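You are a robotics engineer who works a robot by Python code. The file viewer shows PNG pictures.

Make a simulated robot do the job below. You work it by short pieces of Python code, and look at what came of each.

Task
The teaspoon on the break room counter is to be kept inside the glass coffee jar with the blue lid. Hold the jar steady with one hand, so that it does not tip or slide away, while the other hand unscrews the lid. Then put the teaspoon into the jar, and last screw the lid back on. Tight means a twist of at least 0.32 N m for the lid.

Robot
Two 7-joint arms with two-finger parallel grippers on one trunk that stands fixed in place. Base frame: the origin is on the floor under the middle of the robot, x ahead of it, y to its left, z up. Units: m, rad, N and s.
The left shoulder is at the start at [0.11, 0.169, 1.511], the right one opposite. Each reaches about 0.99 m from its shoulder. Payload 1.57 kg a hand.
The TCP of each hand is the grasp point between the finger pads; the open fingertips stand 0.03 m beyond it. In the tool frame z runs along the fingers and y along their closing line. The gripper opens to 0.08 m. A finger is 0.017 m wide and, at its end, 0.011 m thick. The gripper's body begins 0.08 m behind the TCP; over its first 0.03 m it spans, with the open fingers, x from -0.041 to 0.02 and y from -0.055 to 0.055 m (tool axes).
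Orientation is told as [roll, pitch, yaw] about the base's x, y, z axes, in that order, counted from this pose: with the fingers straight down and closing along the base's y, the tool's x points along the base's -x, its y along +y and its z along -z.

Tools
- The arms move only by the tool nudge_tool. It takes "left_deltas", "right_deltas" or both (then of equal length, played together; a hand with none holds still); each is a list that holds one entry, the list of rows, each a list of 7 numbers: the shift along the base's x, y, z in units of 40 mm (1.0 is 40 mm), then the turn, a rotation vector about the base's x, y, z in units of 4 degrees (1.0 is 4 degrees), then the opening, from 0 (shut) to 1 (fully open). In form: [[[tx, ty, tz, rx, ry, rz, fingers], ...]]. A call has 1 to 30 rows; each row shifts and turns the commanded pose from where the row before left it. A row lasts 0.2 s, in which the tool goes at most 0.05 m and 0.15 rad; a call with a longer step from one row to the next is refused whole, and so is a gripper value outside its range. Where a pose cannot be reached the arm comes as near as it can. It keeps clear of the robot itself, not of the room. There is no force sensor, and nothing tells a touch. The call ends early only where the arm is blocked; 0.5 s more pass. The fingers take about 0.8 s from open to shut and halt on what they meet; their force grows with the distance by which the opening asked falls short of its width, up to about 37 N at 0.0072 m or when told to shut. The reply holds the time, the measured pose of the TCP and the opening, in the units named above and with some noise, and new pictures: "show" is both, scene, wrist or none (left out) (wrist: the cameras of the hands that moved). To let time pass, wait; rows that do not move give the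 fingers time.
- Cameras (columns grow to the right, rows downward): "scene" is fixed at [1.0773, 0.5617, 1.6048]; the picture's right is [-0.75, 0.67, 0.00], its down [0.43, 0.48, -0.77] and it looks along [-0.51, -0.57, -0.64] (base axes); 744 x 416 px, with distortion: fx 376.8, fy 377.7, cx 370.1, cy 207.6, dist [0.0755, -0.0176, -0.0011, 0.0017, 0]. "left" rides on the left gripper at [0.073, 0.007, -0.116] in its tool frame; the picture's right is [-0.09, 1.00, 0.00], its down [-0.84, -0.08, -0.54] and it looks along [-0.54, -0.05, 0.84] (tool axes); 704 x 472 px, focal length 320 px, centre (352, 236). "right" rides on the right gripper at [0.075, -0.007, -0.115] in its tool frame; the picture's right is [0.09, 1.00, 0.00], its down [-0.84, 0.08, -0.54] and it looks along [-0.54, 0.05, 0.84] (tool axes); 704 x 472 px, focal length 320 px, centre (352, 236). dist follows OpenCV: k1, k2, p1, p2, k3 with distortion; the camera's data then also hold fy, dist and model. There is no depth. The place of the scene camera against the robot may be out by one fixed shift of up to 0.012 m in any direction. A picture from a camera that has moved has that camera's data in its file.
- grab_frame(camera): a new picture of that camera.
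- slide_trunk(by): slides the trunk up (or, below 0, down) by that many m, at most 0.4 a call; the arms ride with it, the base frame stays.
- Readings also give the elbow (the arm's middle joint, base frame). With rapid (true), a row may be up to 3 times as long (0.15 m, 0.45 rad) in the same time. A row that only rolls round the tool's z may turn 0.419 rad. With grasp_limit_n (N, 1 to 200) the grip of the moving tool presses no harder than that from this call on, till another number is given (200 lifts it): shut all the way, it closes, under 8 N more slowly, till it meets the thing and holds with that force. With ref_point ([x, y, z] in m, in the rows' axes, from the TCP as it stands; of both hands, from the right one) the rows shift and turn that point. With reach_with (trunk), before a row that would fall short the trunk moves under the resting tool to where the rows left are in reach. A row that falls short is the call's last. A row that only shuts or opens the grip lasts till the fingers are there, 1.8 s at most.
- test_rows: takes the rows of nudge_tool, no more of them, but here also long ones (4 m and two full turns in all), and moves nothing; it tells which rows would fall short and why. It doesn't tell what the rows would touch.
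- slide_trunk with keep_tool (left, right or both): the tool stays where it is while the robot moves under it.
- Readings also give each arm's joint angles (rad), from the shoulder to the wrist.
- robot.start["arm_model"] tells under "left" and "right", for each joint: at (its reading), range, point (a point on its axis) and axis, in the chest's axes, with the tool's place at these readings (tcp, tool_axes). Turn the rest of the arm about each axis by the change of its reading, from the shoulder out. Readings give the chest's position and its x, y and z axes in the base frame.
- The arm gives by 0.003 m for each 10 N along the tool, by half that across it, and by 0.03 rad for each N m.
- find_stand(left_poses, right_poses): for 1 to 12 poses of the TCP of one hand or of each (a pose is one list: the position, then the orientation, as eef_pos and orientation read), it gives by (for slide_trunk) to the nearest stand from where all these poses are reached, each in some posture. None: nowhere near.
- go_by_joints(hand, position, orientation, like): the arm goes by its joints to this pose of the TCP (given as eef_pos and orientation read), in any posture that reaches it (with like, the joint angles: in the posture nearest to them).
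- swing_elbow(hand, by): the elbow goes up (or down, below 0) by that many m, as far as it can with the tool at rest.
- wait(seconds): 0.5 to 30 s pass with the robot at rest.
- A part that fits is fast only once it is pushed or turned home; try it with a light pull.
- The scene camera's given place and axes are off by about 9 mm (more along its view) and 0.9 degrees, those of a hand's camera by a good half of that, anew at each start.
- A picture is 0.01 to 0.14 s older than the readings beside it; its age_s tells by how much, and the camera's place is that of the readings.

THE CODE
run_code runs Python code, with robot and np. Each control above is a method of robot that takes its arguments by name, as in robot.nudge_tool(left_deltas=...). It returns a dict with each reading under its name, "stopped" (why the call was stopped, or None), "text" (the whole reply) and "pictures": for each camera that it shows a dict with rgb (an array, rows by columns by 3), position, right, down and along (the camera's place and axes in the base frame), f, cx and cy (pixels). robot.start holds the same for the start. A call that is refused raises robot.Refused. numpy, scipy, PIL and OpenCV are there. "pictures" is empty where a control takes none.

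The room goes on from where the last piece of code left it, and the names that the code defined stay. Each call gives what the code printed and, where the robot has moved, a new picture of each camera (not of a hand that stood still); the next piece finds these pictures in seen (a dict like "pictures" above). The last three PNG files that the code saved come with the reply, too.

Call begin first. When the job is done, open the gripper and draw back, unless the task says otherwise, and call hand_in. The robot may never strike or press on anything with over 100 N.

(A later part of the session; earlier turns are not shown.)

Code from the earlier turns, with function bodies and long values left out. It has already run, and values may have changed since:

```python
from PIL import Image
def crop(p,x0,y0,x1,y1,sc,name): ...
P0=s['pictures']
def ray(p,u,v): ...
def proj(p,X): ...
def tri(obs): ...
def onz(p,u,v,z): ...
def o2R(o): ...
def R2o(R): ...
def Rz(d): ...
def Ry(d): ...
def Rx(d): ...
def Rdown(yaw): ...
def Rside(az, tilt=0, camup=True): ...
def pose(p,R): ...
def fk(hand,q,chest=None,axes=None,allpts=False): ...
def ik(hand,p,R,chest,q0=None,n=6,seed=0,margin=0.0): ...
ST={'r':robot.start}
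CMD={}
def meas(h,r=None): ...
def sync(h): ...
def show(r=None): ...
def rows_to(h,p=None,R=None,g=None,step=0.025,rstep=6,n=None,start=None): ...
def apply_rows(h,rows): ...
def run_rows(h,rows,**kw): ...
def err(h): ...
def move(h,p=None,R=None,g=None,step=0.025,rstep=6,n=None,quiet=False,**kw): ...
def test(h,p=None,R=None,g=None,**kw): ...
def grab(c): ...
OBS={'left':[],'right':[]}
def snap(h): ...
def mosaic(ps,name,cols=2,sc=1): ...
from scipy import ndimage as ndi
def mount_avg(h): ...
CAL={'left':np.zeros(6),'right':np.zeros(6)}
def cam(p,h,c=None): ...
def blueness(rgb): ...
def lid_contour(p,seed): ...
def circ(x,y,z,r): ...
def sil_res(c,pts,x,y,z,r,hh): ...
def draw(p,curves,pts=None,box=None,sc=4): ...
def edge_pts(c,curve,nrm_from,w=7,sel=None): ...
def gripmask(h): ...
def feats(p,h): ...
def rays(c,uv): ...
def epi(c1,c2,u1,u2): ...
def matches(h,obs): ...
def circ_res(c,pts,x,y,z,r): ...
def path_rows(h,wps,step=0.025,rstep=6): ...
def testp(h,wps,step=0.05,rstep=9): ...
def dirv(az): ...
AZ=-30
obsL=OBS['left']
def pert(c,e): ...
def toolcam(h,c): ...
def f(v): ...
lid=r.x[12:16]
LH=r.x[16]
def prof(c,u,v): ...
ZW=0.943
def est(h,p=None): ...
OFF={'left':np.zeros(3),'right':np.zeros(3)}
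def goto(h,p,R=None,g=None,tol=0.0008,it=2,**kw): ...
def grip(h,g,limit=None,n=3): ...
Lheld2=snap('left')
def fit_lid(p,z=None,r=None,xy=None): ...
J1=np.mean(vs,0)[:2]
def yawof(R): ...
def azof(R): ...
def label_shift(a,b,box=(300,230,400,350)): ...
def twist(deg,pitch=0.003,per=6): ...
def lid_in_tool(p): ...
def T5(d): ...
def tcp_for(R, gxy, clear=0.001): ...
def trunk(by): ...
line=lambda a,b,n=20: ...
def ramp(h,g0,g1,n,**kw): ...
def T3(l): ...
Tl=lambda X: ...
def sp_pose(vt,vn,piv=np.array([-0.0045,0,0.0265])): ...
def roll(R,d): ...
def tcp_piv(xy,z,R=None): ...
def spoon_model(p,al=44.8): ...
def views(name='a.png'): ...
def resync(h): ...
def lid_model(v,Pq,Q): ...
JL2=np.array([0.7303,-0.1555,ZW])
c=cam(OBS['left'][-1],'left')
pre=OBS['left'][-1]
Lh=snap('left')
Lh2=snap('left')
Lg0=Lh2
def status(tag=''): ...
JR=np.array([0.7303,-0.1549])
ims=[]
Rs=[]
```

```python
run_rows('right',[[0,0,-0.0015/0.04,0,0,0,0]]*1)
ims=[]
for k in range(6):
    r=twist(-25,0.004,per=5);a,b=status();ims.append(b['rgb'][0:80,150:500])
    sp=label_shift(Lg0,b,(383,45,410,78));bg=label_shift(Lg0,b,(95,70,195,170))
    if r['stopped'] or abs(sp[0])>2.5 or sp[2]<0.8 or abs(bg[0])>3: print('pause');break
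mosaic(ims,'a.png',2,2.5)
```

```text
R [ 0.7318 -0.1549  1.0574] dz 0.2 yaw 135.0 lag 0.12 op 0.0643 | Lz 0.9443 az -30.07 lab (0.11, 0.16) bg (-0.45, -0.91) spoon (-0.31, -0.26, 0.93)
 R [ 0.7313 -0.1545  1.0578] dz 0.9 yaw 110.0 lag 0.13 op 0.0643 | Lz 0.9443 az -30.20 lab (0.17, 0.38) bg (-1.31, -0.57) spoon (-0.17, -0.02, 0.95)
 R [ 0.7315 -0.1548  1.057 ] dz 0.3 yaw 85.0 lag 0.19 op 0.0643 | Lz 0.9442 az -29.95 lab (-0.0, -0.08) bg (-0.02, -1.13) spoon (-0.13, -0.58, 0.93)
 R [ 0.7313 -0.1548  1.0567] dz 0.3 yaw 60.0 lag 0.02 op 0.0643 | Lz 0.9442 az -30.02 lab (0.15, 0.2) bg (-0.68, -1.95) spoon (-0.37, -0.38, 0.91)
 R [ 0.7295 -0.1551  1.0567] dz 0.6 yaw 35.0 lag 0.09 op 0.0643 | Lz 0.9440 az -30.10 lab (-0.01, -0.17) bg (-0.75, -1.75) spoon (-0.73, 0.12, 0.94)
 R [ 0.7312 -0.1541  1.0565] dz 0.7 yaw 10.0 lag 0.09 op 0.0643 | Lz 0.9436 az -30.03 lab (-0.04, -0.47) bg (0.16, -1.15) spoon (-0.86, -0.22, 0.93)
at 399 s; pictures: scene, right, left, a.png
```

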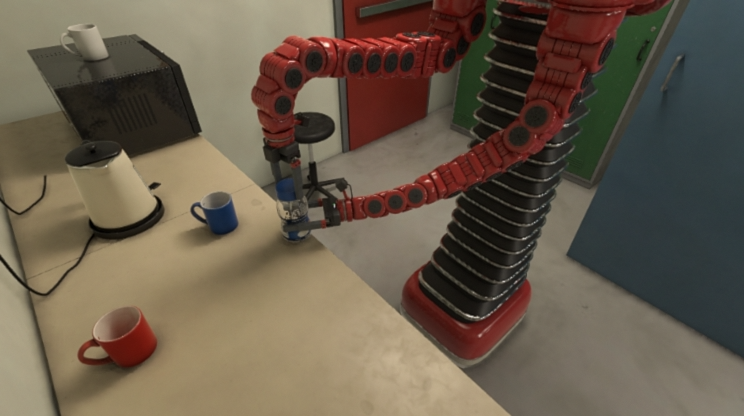

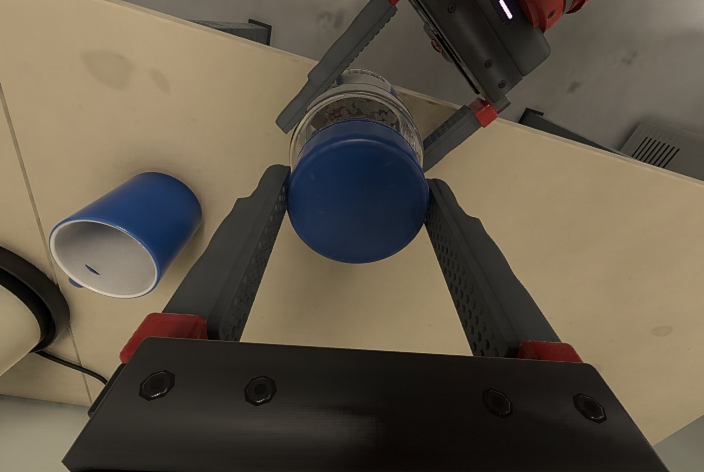

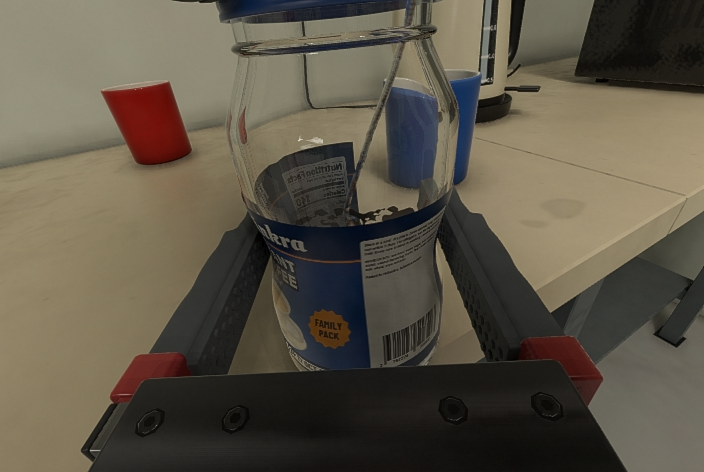

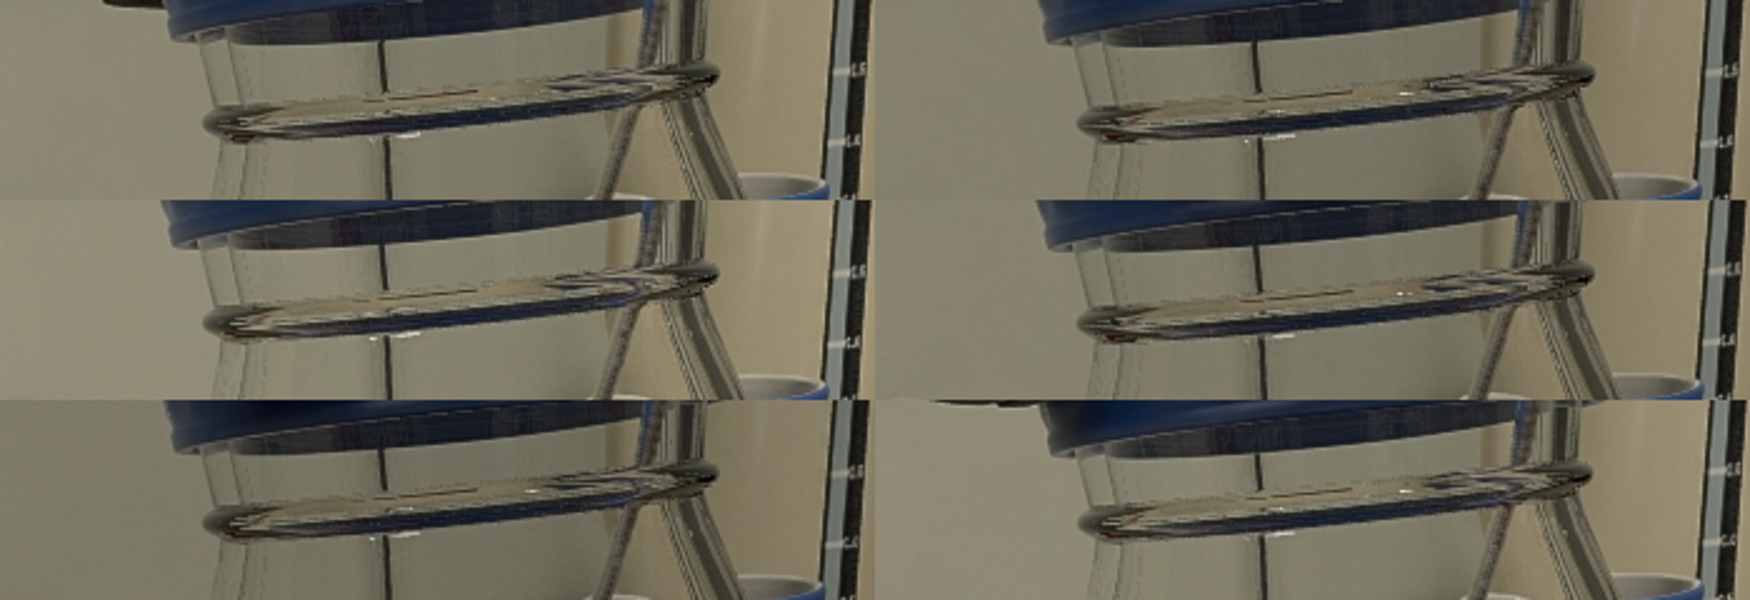

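```python
ims=[]
for d in(20,20,15,15,10,10,8,8,6,6,5,5):
    r=twist(-d,0.004,per=4);a,b=status();ims.append(b['rgb'][0:80,150:500])
    sp=label_shift(Lg0,b,(383,45,410,78));bg=label_shift(Lg0,b,(95,70,195,170))
    if r['stopped'] or abs(sp[0])>3 or sp[2]<0.75 or abs(bg[0])>3: print('pause');break
mosaic(ims[-4:]+[Lheld2['rgb'][0:80,150:500]],'a.png',2,2.5)
```

```text
R [ 0.7316 -0.1544  1.0562] dz 0.6 yaw -10.0 lag 0.34 op 0.0643 | Lz 0.9436 az -30.01 lab (0.06, -0.33) bg (0.12, -0.21) spoon (-0.84, -0.01, 0.94)
 R [ 0.73   -0.1547  1.0556] dz 0.2 yaw -30.0 lag 0.11 op 0.064 | Lz 0.9435 az -30.05 lab (0.33, 0.18) bg (0.14, -0.02) spoon (-0.42, -0.16, 0.9)
 R [ 0.7293 -0.154   1.0558] dz 0.6 yaw -45.0 lag 0.21 op 0.064 | Lz 0.9446 az -30.03 lab (0.47, 0.26) bg (-0.62, -0.25) spoon (-0.29, -0.04, 0.91)
 R [ 0.7311 -0.154   1.0555] dz 0.5 yaw -60.0 lag 0.37 op 0.064 | Lz 0.9441 az -30.04 lab (0.27, -0.05) bg (0.01, -0.07) spoon (-0.53, 0.44, 0.92)
 R [ 0.7321 -0.1552  1.0552] dz 0.3 yaw -70.0 lag -0.03 op 0.064 | Lz 0.9440 az -30.10 lab (0.31, -0.06) bg (-0.39, -0.23) spoon (-0.53, 0.39, 0.92)
 R [ 0.73   -0.1547  1.0553] dz 0.5 yaw -80.0 lag -0.01 op 0.064 | Lz 0.9439 az -30.03 lab (0.63, 0.18) bg (-0.06, 0.13) spoon (-0.26, -0.02, 0.92)
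 R [ 0.7302 -0.1549  1.0553] dz 0.5 yaw -88.0 lag 0.39 op 0.064 | Lz 0.9440 az -30.15 lab (0.52, 0.14) bg (-0.13, 0.9) spoon (-0.27, 0.04, 0.93)
 R [ 0.7302 -0.1548  1.0546] dz -0.1 yaw -96.0 lag 0.73 op 0.064 | Lz 0.9444 az -30.38 lab (0.25, 0.21) bg (-2.05, 1.35) spoon (-0.31, 0.05, 0.92)
 R [ 0.7306 -0.1551  1.0553] dz 0.7 yaw -102.0 lag 1.09 op 0.064 | Lz 0.9436 az -30.62 lab (-0.21, 0.54) bg (-4.1, 1.44) spoon (-0.82, 0.86, 0.92)
pause
at 424 s; pictures: scene, right, left, a.png
```

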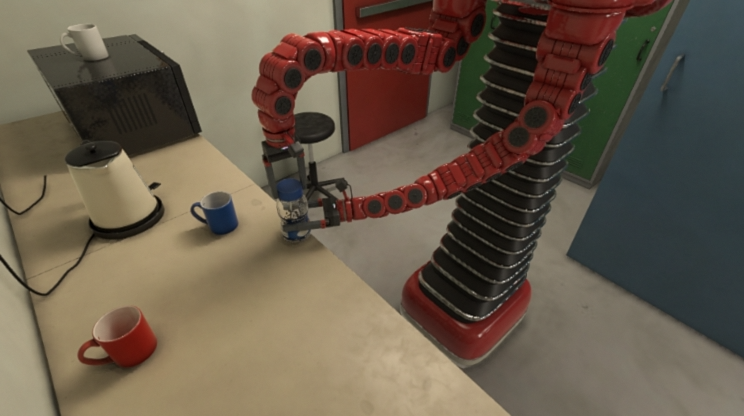

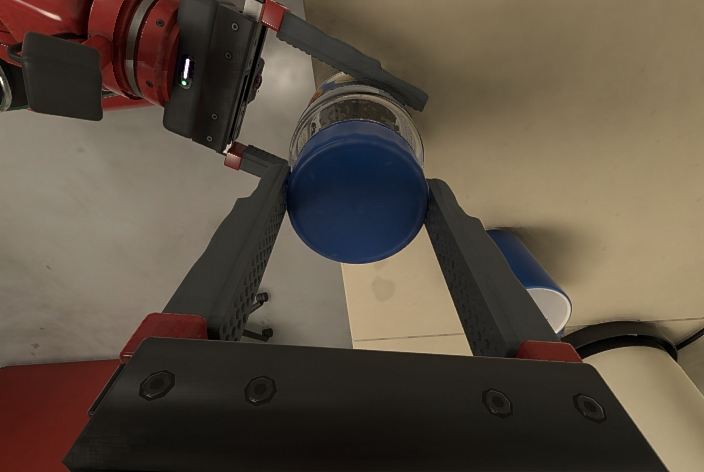

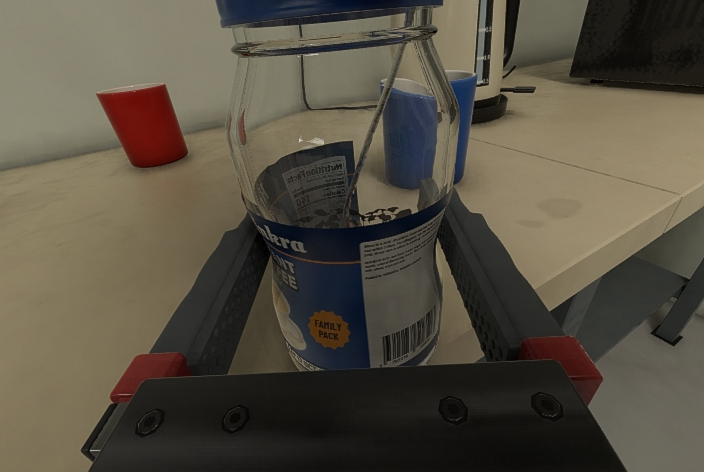

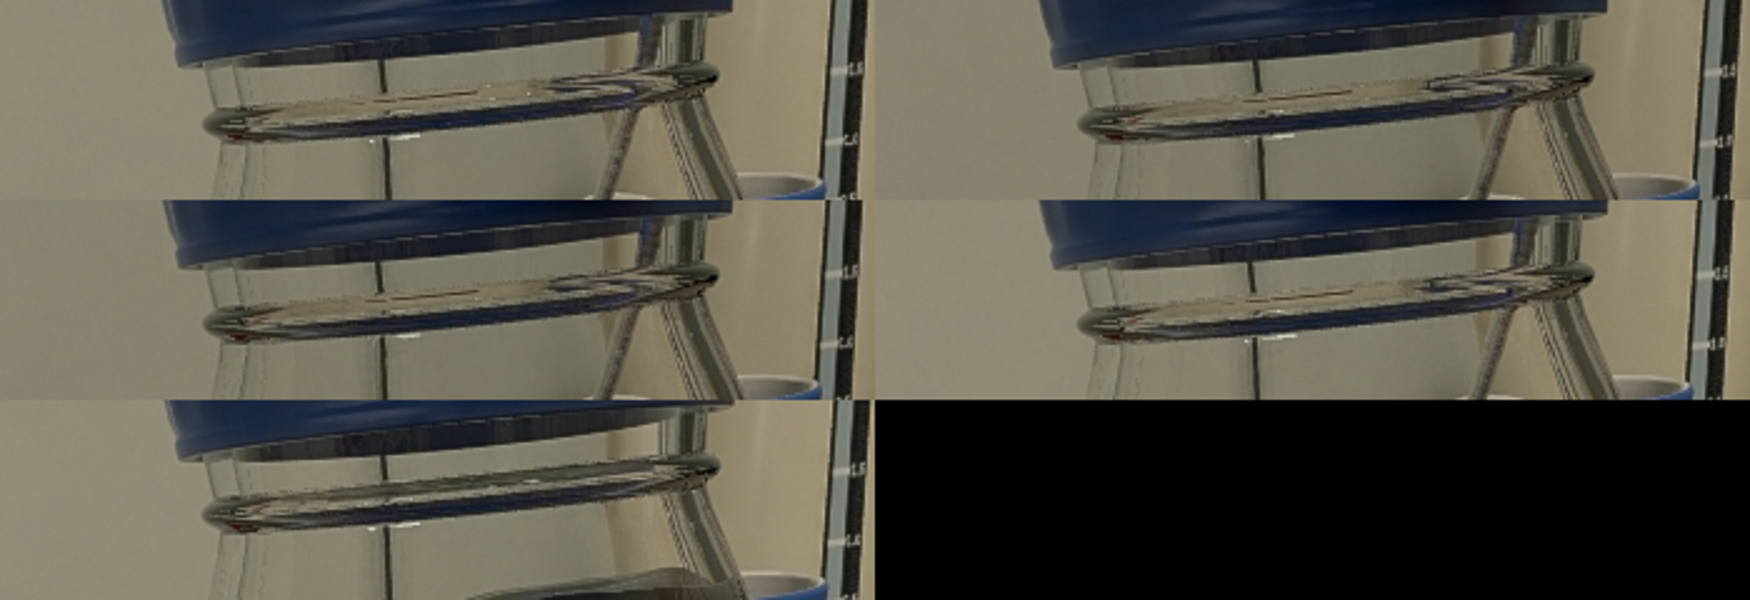

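```python
for k in range(9):
    r=twist(-3,0.004,per=1.5);a,b=status()
    lb=label_shift(Lg0,b);bg=label_shift(Lg0,b,(95,70,195,170))
    if r['stopped'] or abs(lb[0])>4 or abs(bg[0])>8.8: print('pause');break
mosaic([b['rgb'][0:80,150:500],Lheld2['rgb'][0:80,150:500]],'a.png',1,3)
print(ST['r']['text'])
```

```text
R [ 0.7307 -0.1553  1.0543] dz -0.3 yaw -105.0 lag 0.70 op 0.0642 | Lz 0.9447 az -30.52 lab (-1.9, 0.19) bg (-2.07, 0.81) spoon (1.04, -0.07, 0.91)
 R [ 0.7321 -0.1546  1.0529] dz -1.6 yaw -108.0 lag 1.05 op 0.0642 | Lz 0.9444 az -30.81 lab (-2.53, -0.06) bg (-6.22, 1.19) spoon (-0.28, -0.45, 0.9)
 R [ 0.7324 -0.1552  1.0529] dz -1.6 yaw -111.0 lag 1.27 op 0.0642 | Lz 0.9437 az -30.87 lab (-2.94, -0.14) bg (-5.95, 0.92) spoon (-0.12, -0.72, 0.91)
 R [ 0.732  -0.1548  1.0532] dz -1.3 yaw -114.0 lag 1.24 op 0.0642 | Lz 0.9437 az -30.82 lab (-3.33, -0.22) bg (-6.32, 1.21) spoon (-0.77, 0.94, 0.92)
 R [ 0.7302 -0.1548  1.0533] dz -1.1 yaw -117.0 lag 1.57 op 0.0641 | Lz 0.9439 az -30.81 lab (-7.86, 2.21) bg (-6.35, 1.14) spoon (0.06, -0.11, 0.93)
pause
time: 438.1
left_eef_pos: [0.7328, -0.1572, 0.9436]
left_orientation: [1.07, 1.569, -2.609]
left_opening: 0.0734
left_joint angles: [0.038, 0.168, -0.284, 0.185, 2.012, -0.089, 0.611]
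left_elbow: [0.3432, 0.0443, 0.9853]
right_eef_pos: [0.731, -0.1553, 1.0518]
right_orientation: [0.004, -0.001, -2.021]
right_opening: 0.0641
right_joint angles: [-0.017, 0.545, -0.005, 0.073, 0.0, -0.639, 2.051]
right_elbow: [0.5327, -0.1588, 1.2921]
trunk travel left (down, up): [-0.718, 0.172]
chest position: [0.004, -0.0007, 1.3221]
chest axes: [[1.0, 0.0, -0.0029], [0.0, 1.0, 0.0006], [0.0029, -0.0006, 1.0]]
at 438 s; pictures: scene, right, left, a.png
```

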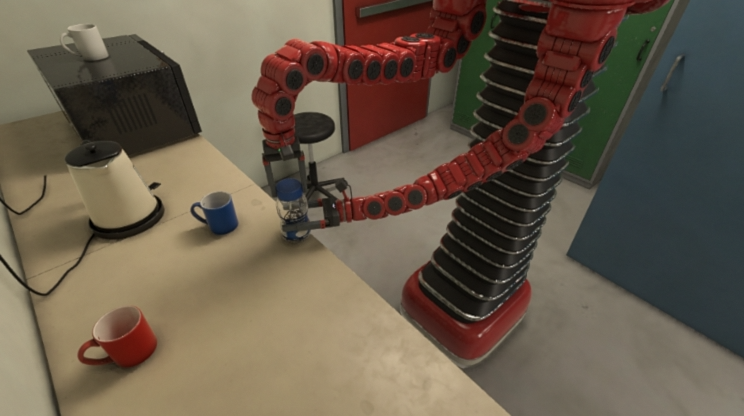

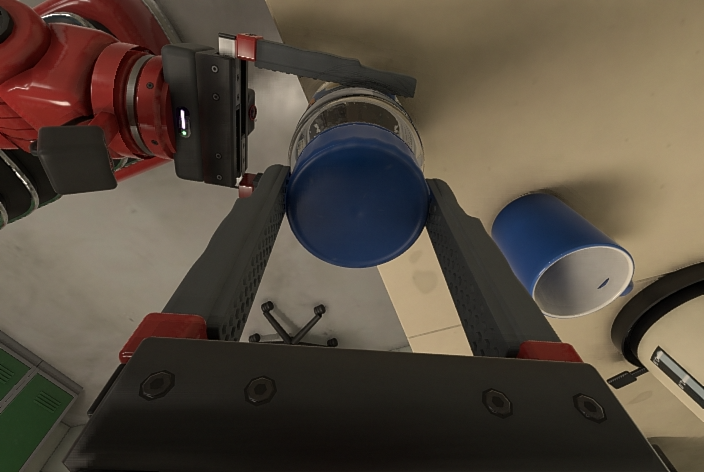

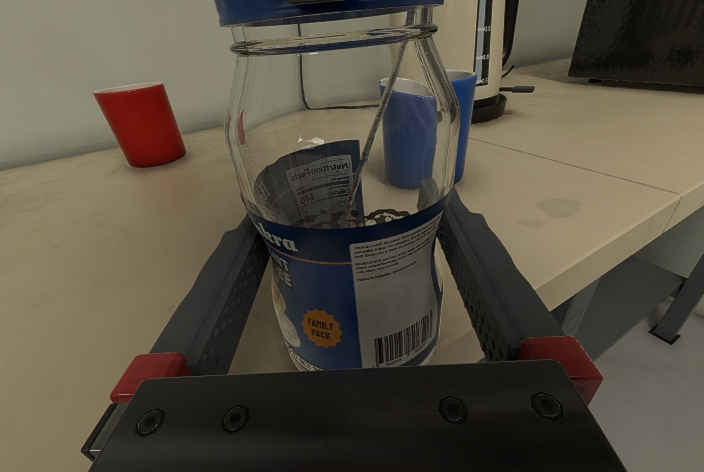

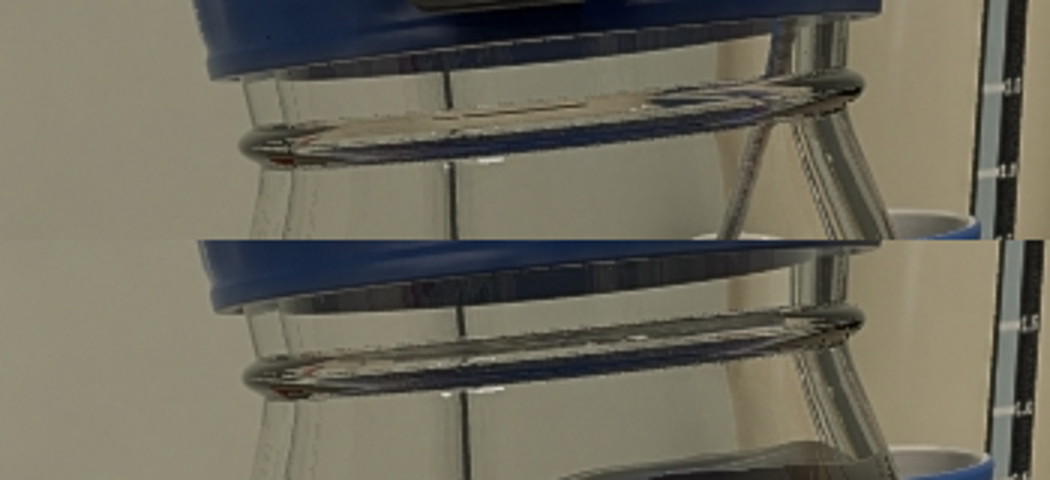

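```python
def gap(p):
    g=p['rgb'].astype(float);out=[]
    # lid lower edge seen through the neck (dark over light) and ring lower edge, same columns
    for x0,x1 in((256,290),(310,345),(350,380)):
        col=g[:70,x0:x1].mean(2);pr=col.mean(1);d=ndi.gaussian_filter1d(pr,0.8,order=1)
        def pk(a,b):
            k=a+int(np.argmax(d[a:b]));return k+0.5*(d[k-1]-d[k+1])/(d[k-1]-2*d[k]+d[k+1])
        out.append(pk(42,60)-pk(4,32))
    return np.round(out,2)
idx={id(p):i for i,p in enumerate(OBS['left'])}
i0=idx[id(Lheld2)];i1=idx[id(Lh2)]
print('opening');
for p in OBS['left'][i0:i0+15]: print(gap(p),gap(p).mean().round(2))
print('closing')
for p,q in zip(OBS['left'][-21:],OBS['right'][-21:]): print(round(yawof(q['R']),1),gap(p),gap(p).mean().round(2),lid_in_tool(q).round(4))
```

```text
opening
[27.58 27.12 27.11] 27.27
[27.88 27.61 27.3 ] 27.6
[27.78 27.44 27.1 ] 27.44
[26.97 26.3  25.85] 26.37
[27.32 26.77 22.38] 25.49
[26.97 26.31 21.75] 25.01
[27.69 27.2  22.37] 25.75
[30.42 25.57 30.75] 28.91
[25.85 30.29 30.33] 28.82
[32.74 31.89 31.74] 32.12
[34.29 33.64 34.07] 34.0
[34.44 33.98 34.06] 34.16
[35.26 34.59 30.07] 33.31
[35.98 30.45 35.13] 33.85
[31.31 34.83 35.13] 33.76
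closing
159.8 [37.59 37.18 37.  ] 37.26 [-0.0214  0.0038  0.0306]
135.2 [37.74 37.13 37.25] 37.37 [ 0.0075  0.0026 -0.0027]
110.2 [37.3  36.92 37.06] 37.09 [-0.0012  0.      0.0119]
85.1 [35.62 35.23 35.  ] 35.28 [-0.0017  0.0001  0.0125]
60.0 [35.5  35.22 35.4 ] 35.37 [-0.0012  0.0001  0.0119]
35.1 [33.63 33.44 33.51] 33.53 [-0.0011  0.0001  0.0118]
10.1 [32.03 31.75 31.79] 31.86 [-0.0011  0.0001  0.0117]
-9.7 [31.72 30.95 31.14] 31.27 [-0.001   0.0001  0.0116]
-29.9 [31.9  31.69 31.78] 31.79 [-0.0014  0.0001  0.012 ]
-44.8 [31.53 31.56 31.11] 31.4 [-0.0013  0.0001  0.0118]
-59.6 [30.19 30.03 29.9 ] 30.04 [-0.0014  0.0001  0.0119]
-70.0 [30.   29.85 29.7 ] 29.85 [-0.0014  0.0001  0.0119]
-80.0 [30.3  30.28 30.05] 30.21 [-0.0013  0.0001  0.0118]
-87.5 [29.61 29.78 29.77] 29.72 [-0.0013  0.0001  0.0118]
-95.2 [29.21 29.45 29.29] 29.32 [-0.0013  0.0001  0.0118]
-100.9 [29.38 29.52 29.43] 29.44 [-0.0014  0.0001  0.0119]
-104.3 [28.8  28.91 28.78] 28.83 [-0.0016  0.0001  0.0102]
-107.0 [28.1  28.14 28.05] 28.1 [-0.0021  0.0001  0.0098]
-109.8 [27.87 27.89 27.76] 27.84 [-0.0021  0.0001  0.0098]
-112.7 [27.65 27.58 27.53] 27.59 [-0.0021  0.0001  0.0098]
-115.5 [29.25 29.48 29.48] 29.4 [-0.0022  0.0001  0.0099]
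at 438 s; pictures: none, as the robot has not moved
```

```python
def lid_top(p,v,n=260):
    tcR=toolcam('right',CAL['right']);xs=np.linspace(-0.031,0.031,n);X,Y=np.meshgrid(xs,xs)
    uv=proj(tcR,np.stack([-Y.ravel()+v[0],X.ravel()+v[1],np.full(n*n,v[2])],1))-0.5
    g=p['rgb'].astype(float).mean(2);im=ndi.map_coordinates(g,[uv[:,1],uv[:,0]],order=3).reshape(n,n)
    hp=ndi.gaussian_filter(im,1.5)-ndi.gaussian_filter(im,7);hp[np.hypot(X,Y)>0.027]=0
    return hp
Rl=OBS['right'][-21:]
sel=[10,12,13,14,15,16,17,18,19,20]
tops=[lid_top(Rl[i],lid_in_tool(Rl[i])) for i in sel]
mosaic([np.repeat(np.clip(128+t*45,0,255).astype(np.uint8)[...,None],3,2) for t in tops],'a.png',5,1.4)
for i,t in zip(sel,tops):
    sc_=[(np.sum(np.clip(ndi.rotate(t,a_,reshape=False,order=1),0.3,3)*np.clip(tops[1],0.3,3)),a_) for a_ in np.arange(-20,20.1,0.5)]
    print(round(yawof(Rl[i]['R']),1),'lid turn in fingers',max(sc_)[1])
```

```text
-59.6 lid turn in fingers 0.0
-80.0 lid turn in fingers 0.0
-87.5 lid turn in fingers 0.0
-95.2 lid turn in fingers 0.0
-100.9 lid turn in fingers 0.0
-104.3 lid turn in fingers 0.0
-107.0 lid turn in fingers 0.0
-109.8 lid turn in fingers 0.0
-112.7 lid turn in fingers 0.0
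-115.5 lid turn in fingers 0.0
at 438 s; pictures: a.png
```

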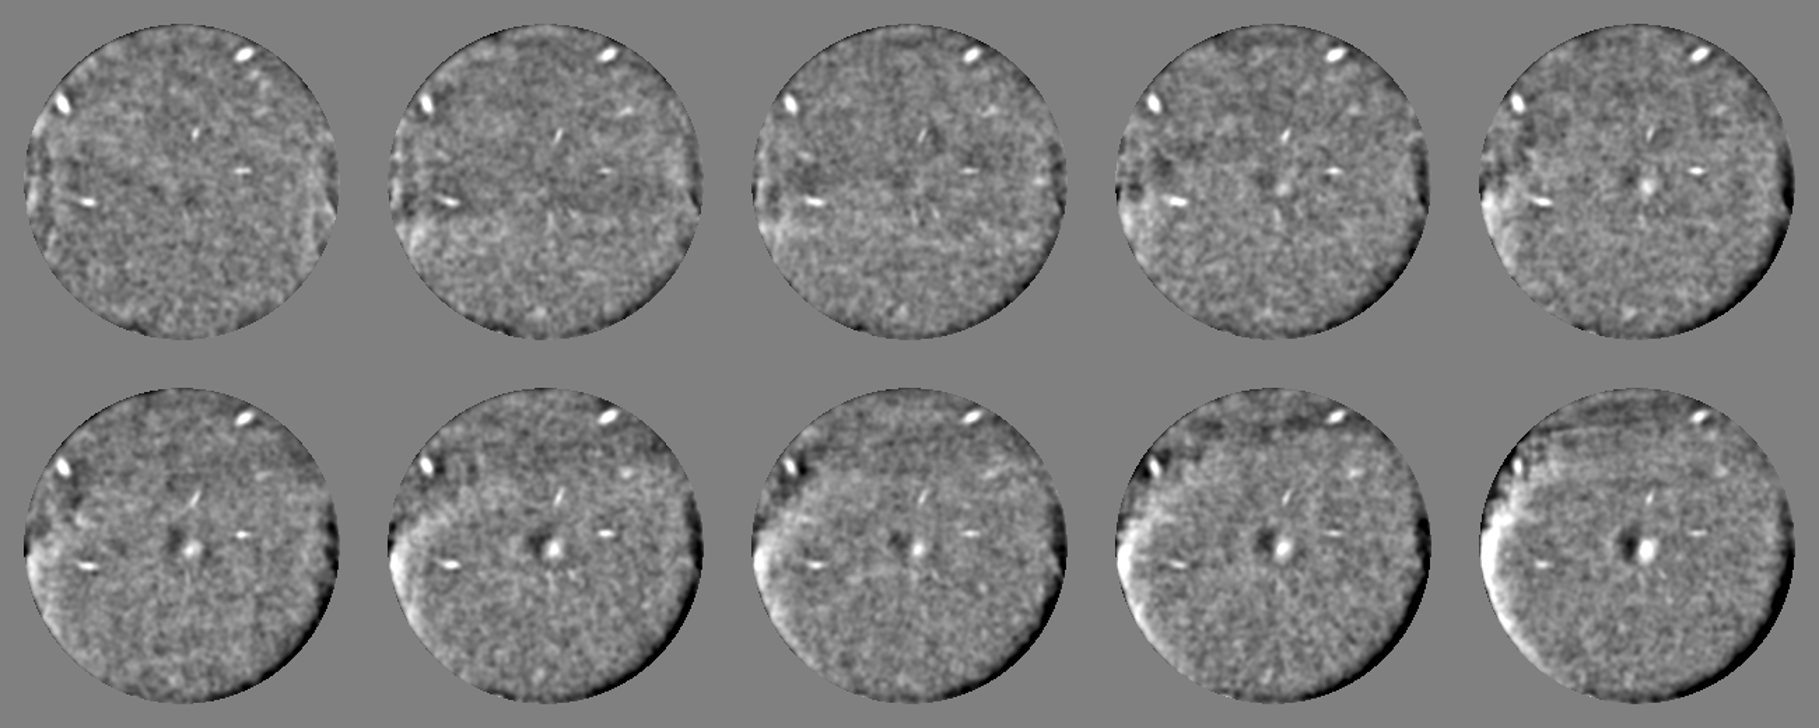

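```python
def jar_turn(p):
    # angle of the white label's left edge and the orange badge about the jar axis, in the base frame
    c=cam(p,'left');Pq,Q=est('left',p);a_=p['rgb'].astype(float)
    m=(a_[...,0]-a_[...,2]>45)&(a_[...,0]>1.25*a_[...,1]);m[:295]=0;m[360:]=0;m[:,:280]=0;m[:,370:]=0
    v,u_=ndi.center_of_mass(m);return round(u_,1),round(v,1)
for p in [Lheld2,Lg0]+OBS['left'][-7:]: print(jar_turn(p),end=' ')
print()
for k in range(2):
    r=twist(-2,0.0,per=1);print('right after move lag',round((yawof(meas('right')[1])-yawof(CMD['right'][1])),2));a,b=status();print(jar_turn(b))
robot.wait(seconds=2);a,b=status('after 2 s');print(jar_turn(b))
Rload,Lload=a,b
```

```text
(np.float64(327.7), np.float64(326.8)) (np.float64(328.7), np.float64(328.5)) (np.float64(329.0), np.float64(329.0)) (np.float64(328.6), np.float64(329.1)) (np.float64(326.5), np.float64(328.3)) (np.float64(326.2), np.float64(328.1)) (np.float64(325.9), np.float64(328.0)) (np.float64(325.4), np.float64(327.6)) (np.float64(320.8), np.float64(327.9)) 
right after move lag 1.6
 R [ 0.7332 -0.155   1.0531] dz -1.3 yaw -119.0 lag 1.60 op 0.0638 | Lz 0.9433 az -31.25 lab (-9.69, 1.0) bg (-8.83, 2.35) spoon (-0.07, 0.11, 0.9)
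(np.float64(319.5), np.float64(326.9))
right after move lag 1.94
 R [ 0.7324 -0.1552  1.0533] dz -1.2 yaw -121.0 lag 1.97 op 0.0638 | Lz 0.9443 az -31.48 lab (-12.03, 1.53) bg (-10.25, 2.49) spoon (-1.17, 0.59, 0.88)
(np.float64(317.8), np.float64(325.5))
after 2 s R [ 0.7327 -0.1553  1.0533] dz -1.1 yaw -121.0 lag 1.87 op 0.0638 | Lz 0.9443 az -31.34 lab (-12.4, 1.5) bg (-9.78, 2.11) spoon (-0.97, 0.72, 0.9)
(np.float64(317.6), np.float64(325.2))
at 449 s; pictures: scene, right, left
```

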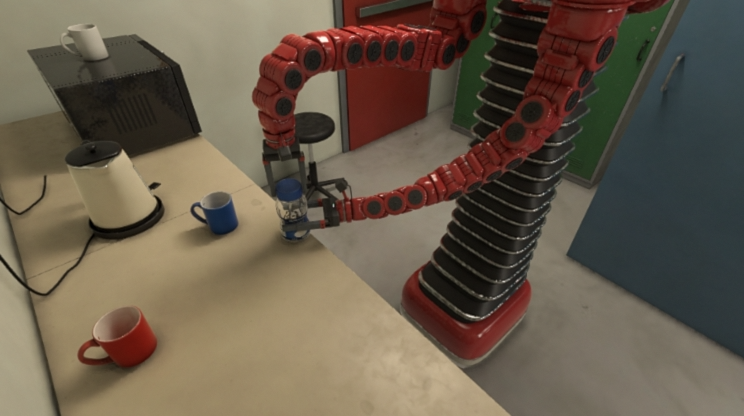

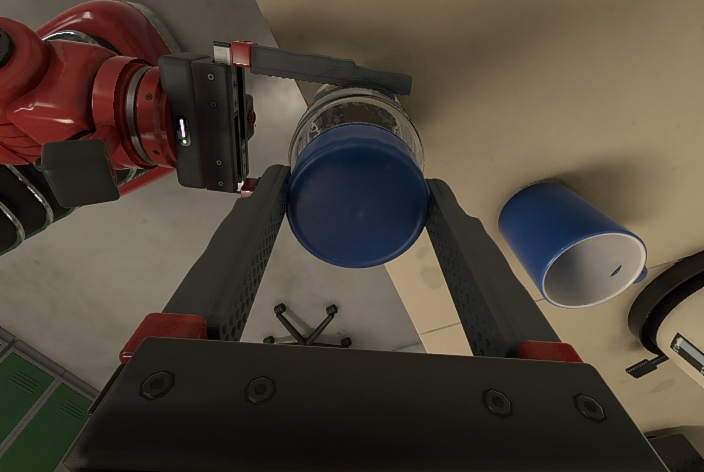

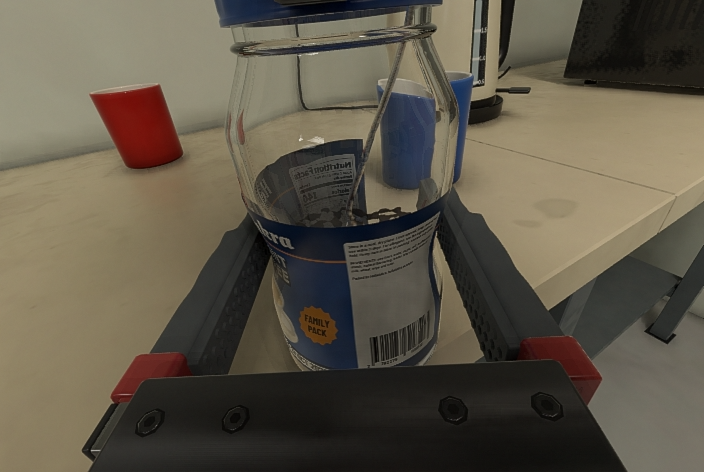

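```python
ramp('right',0.8,1.0,3)
a,b=status('released');print(jar_turn(b))
move('right',CMD['right'][0]+[0,0,0.04],step=0.006)
top=snap('right');print(fit_lid(top))
move('right',np.array([0.69,-0.2,1.14]),step=0.012)
b=snap('left');print(gap(b),jar_turn(b))
```

```text
right opening 0.08
released R [ 0.731  -0.156   1.0544] dz 0.0 yaw -121.0 lag 0.16 op 0.08 | Lz 0.9428 az -29.82 lab (-13.21, 0.57) bg (0.8, 0.15) spoon (0.06, -1.54, 0.92)
(np.float64(316.9), np.float64(324.3))
right at [ 0.7264 -0.1553  1.0817] err mm [ -4.9  -0.8 -13.5] deg [ 0.1  -0.06  0.16] open 0.08 q [-0.033, 0.55, 0.005, 0.094, 0.0, -0.674, 2.129]
[ 0.7304 -0.1556  0.0309]
right at [ 0.6871 -0.2012  1.1275] err mm [ -2.9  -1.2 -12.5] deg [ 0.1  -0.06  0.16] open 0.08 q [-0.534, 0.595, 0.38, 0.093, -0.166, -0.696, 1.812]
[27.89 27.88 27.97] (np.float64(316.9), np.float64(324.2))
at 461 s; pictures: scene, right, left
```

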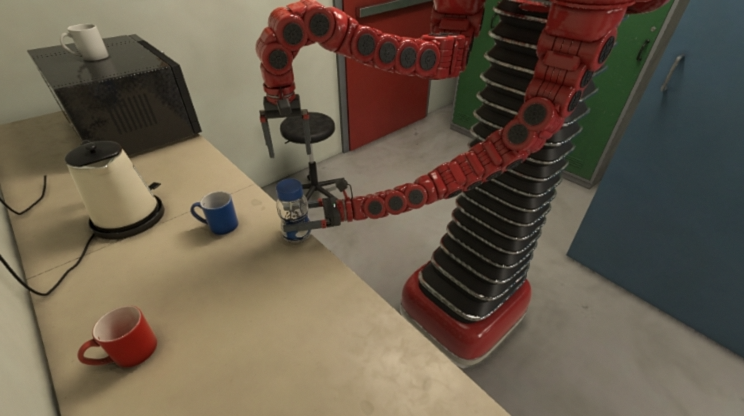

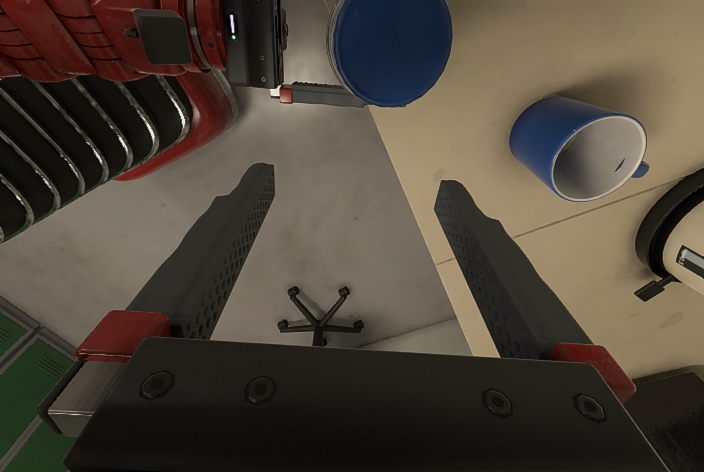

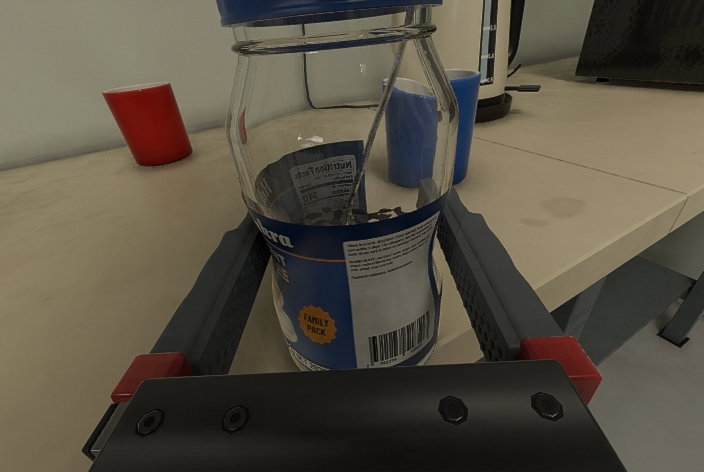

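```python
grip('left',1.0,n=3);b1=snap('left');print(jar_turn(b1))
move('left',CMD['left'][0]-0.055*dirv(AZ),step=0.006)
move('left',np.r_[J1,0.99]-0.12*dirv(AZ)+OFF['left'],step=0.012)
robot.wait(seconds=2);Lend=snap('left')
cv=[circ(*J1,lid[2],lid[3]),circ(*J1,lid[2]-LH,lid[3])]
mosaic([draw(cam(obsL[9],'left'),cv,None,(260,30,450,310),3.5),draw(cam(Lend,'left'),cv,None,(260,30,450,310),3.5)],'a.png')
```

```text
left opening 0.0799 [ 0.7314 -0.1559  0.9428] [ -7.79  89.84 142.27]
(np.float64(317.1), np.float64(325.4))
left at [ 0.6818 -0.1289  0.9444] err mm [-1.5 -1.1 -0.7] deg [-0.07  0.08  0.13] open 0.0799 q [-0.267, 0.093, -0.126, 0.318, 1.417, -0.059, 1.48]
left at [ 0.6261 -0.0961  0.9928] err mm [-0.8 -0.8  0.7] deg [-0.02  0.1   0.18] open 0.0799 q [-0.136, -0.005, -0.316, 0.447, 0.66, -0.178, 1.881]
at 473 s; pictures: scene, left, a.png
```

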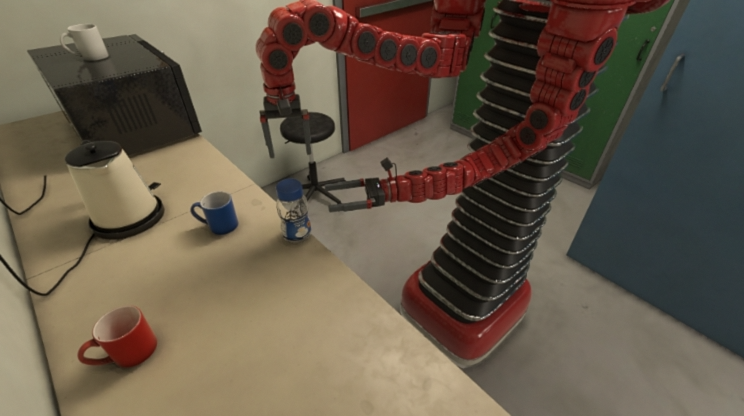

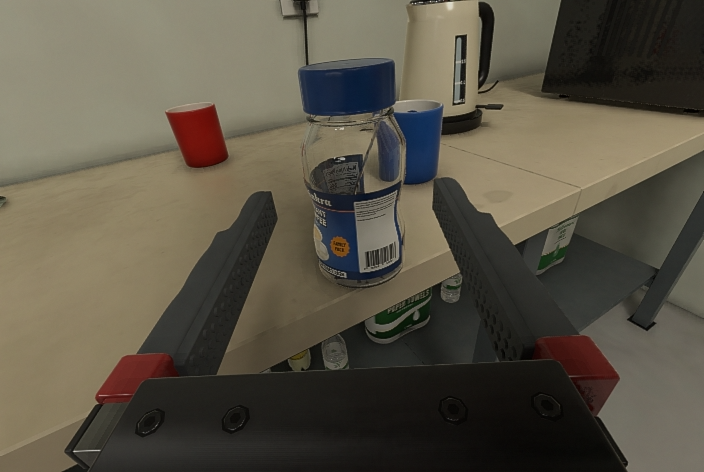

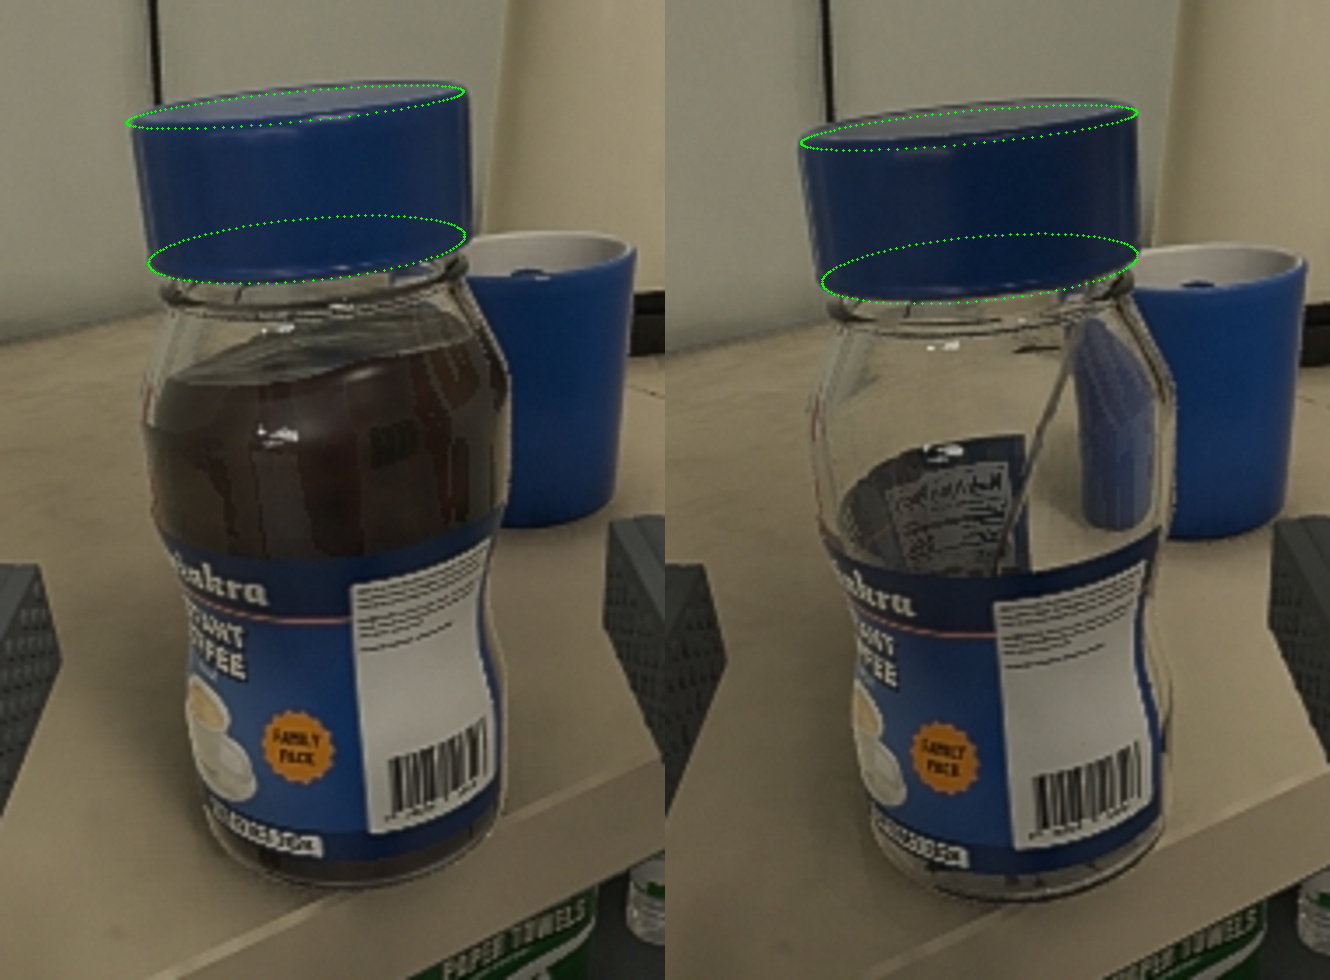

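```python
wl=[(np.array([0.63,-0.03,1.02]),Rside(AZ,5)),(np.array([0.69,0.08,1.07]),Rside(-20,15))]
if 'every' in testp('left',wl)['text']:
    for p,R in wl: move('left',p,R,step=0.015)
resync('right')
wr=[(np.array([0.665,-0.27,1.15]),CMD['right'][1])]
if 'every' in testp('right',wr)['text']: move('right',*wr[0],step=0.015)
r=robot.wait(seconds=3);ST['r']=r;show()
fin=grab('scene');mosaic([P0['scene']['rgb'][:,:460],fin['rgb'][:,:460]],'a.png',2,2)
```

```text
5 every row is in reach
left at [ 0.6278 -0.0305  1.0194] err mm [-2.2 -0.5 -0.6] deg [-0.22  0.16 -0.05] open 0.0799 q [0.0, -0.024, -0.389, 0.517, 0.429, -0.314, 1.991]
left at [0.6897 0.0796 1.0686] err mm [-0.3 -0.4 -1.4] deg [-0.31 -0.13 -0.11] open 0.0799 q [0.141, 0.058, -0.426, 0.55, 0.0, -0.424, 2.272]
2 every row is in reach
right at [ 0.6642 -0.2698  1.1489] err mm [-0.8  0.2 -1.1] deg [ 0.14 -0.03 -0.04] open 0.08 q [-0.51, 0.625, 0.435, 0.086, -0.262, -0.698, 1.641]
left [0.6894 0.0794 1.0685] ori [  0.86  75.23 160.83] open 0.0799 q [0.133, 0.061, -0.428, 0.553, -0.014, -0.431, 2.281]
right [ 0.6642 -0.2696  1.1487] ori [   0.      0.11 -120.84] open 0.08 q [-0.51, 0.625, 0.433, 0.086, -0.262, -0.698, 1.641]
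t 484.2 chest [0.0036, -0.001, 1.3254] stopped None
at 484 s; pictures: scene, right, left, a.png
```

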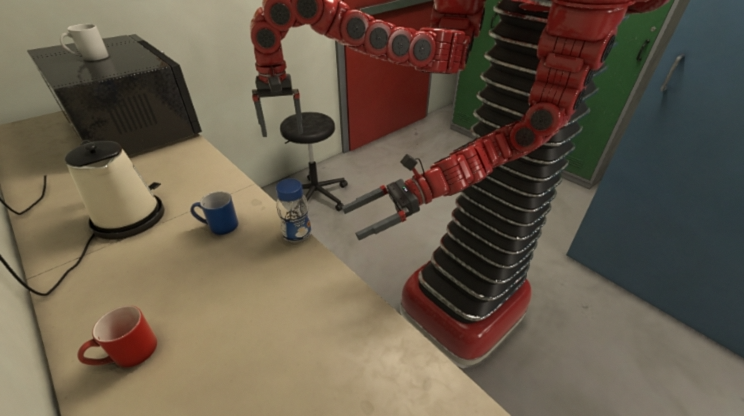

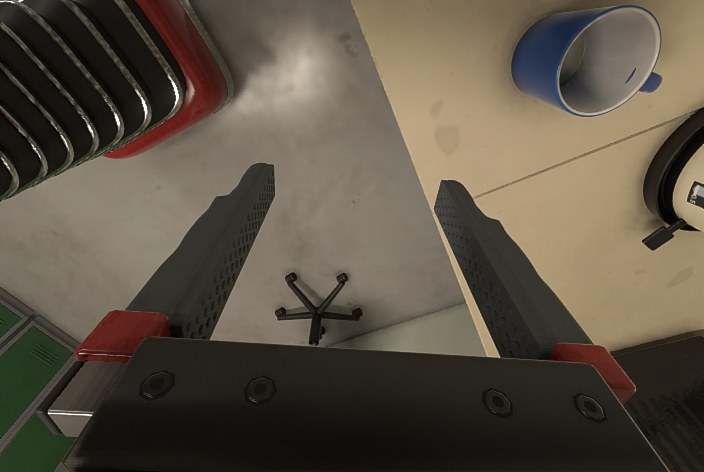

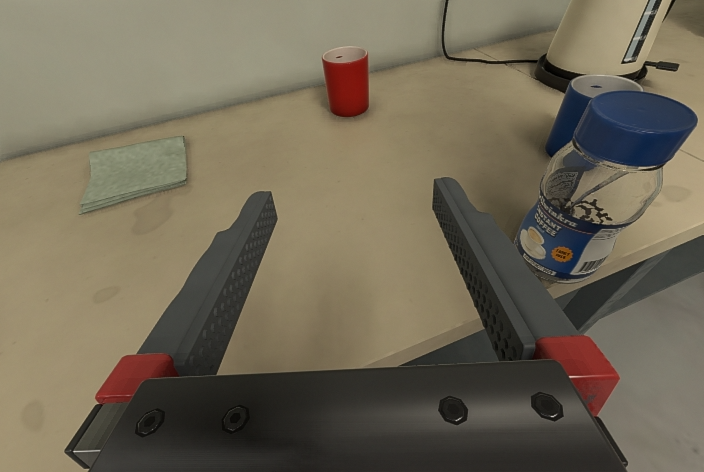

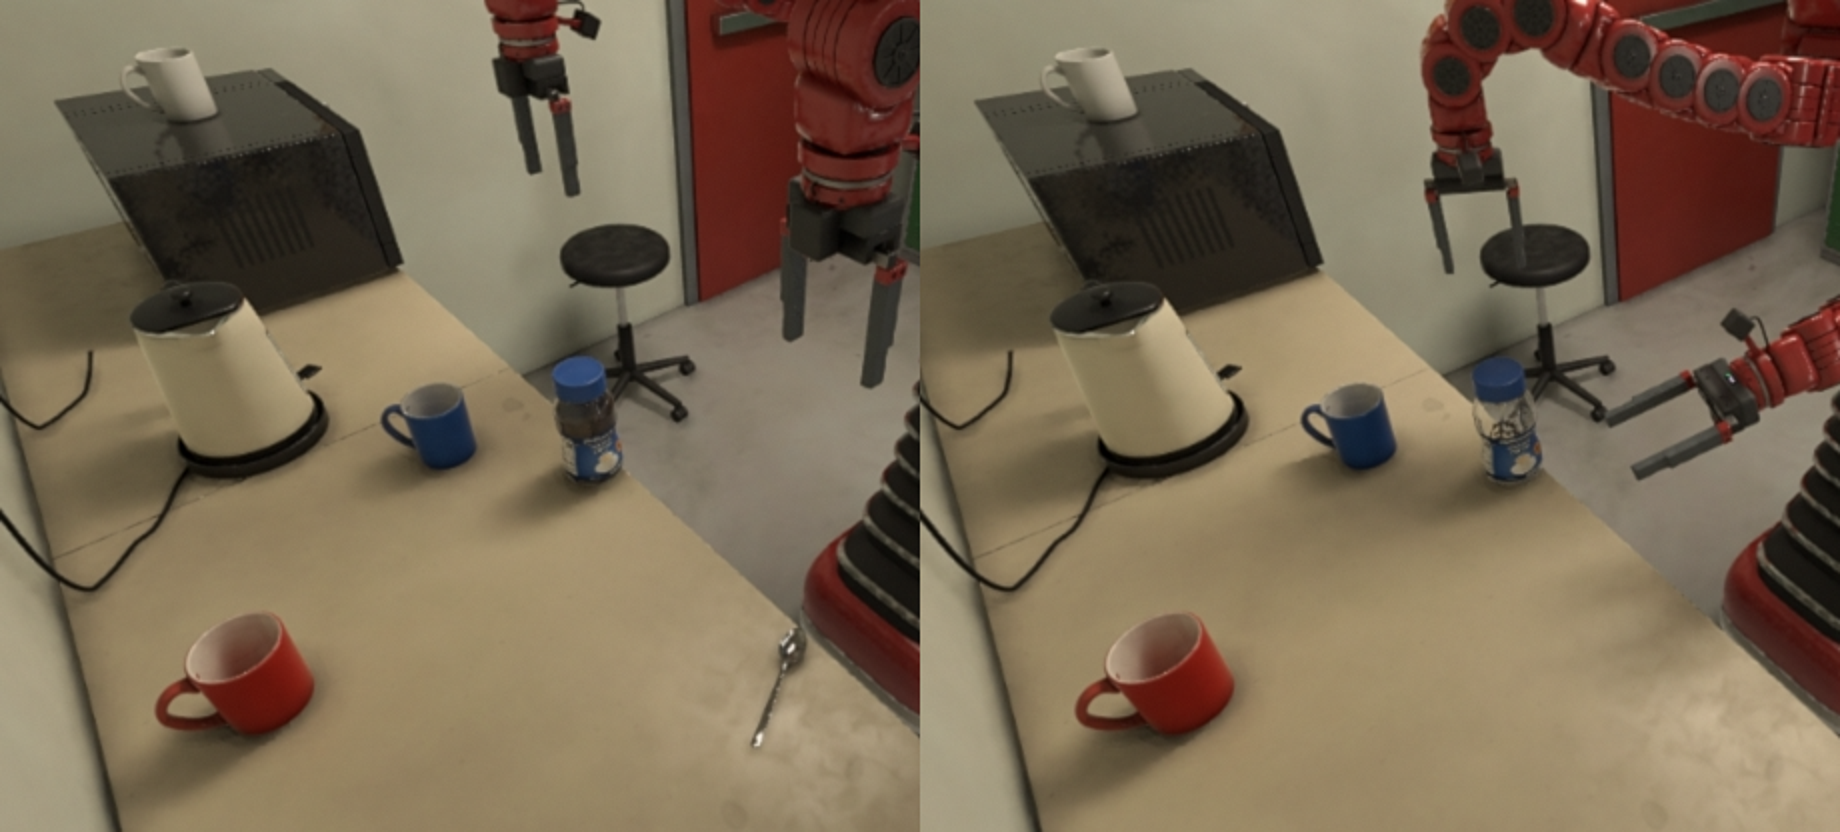

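Request:
hand_in()

```text
Handed in.
```

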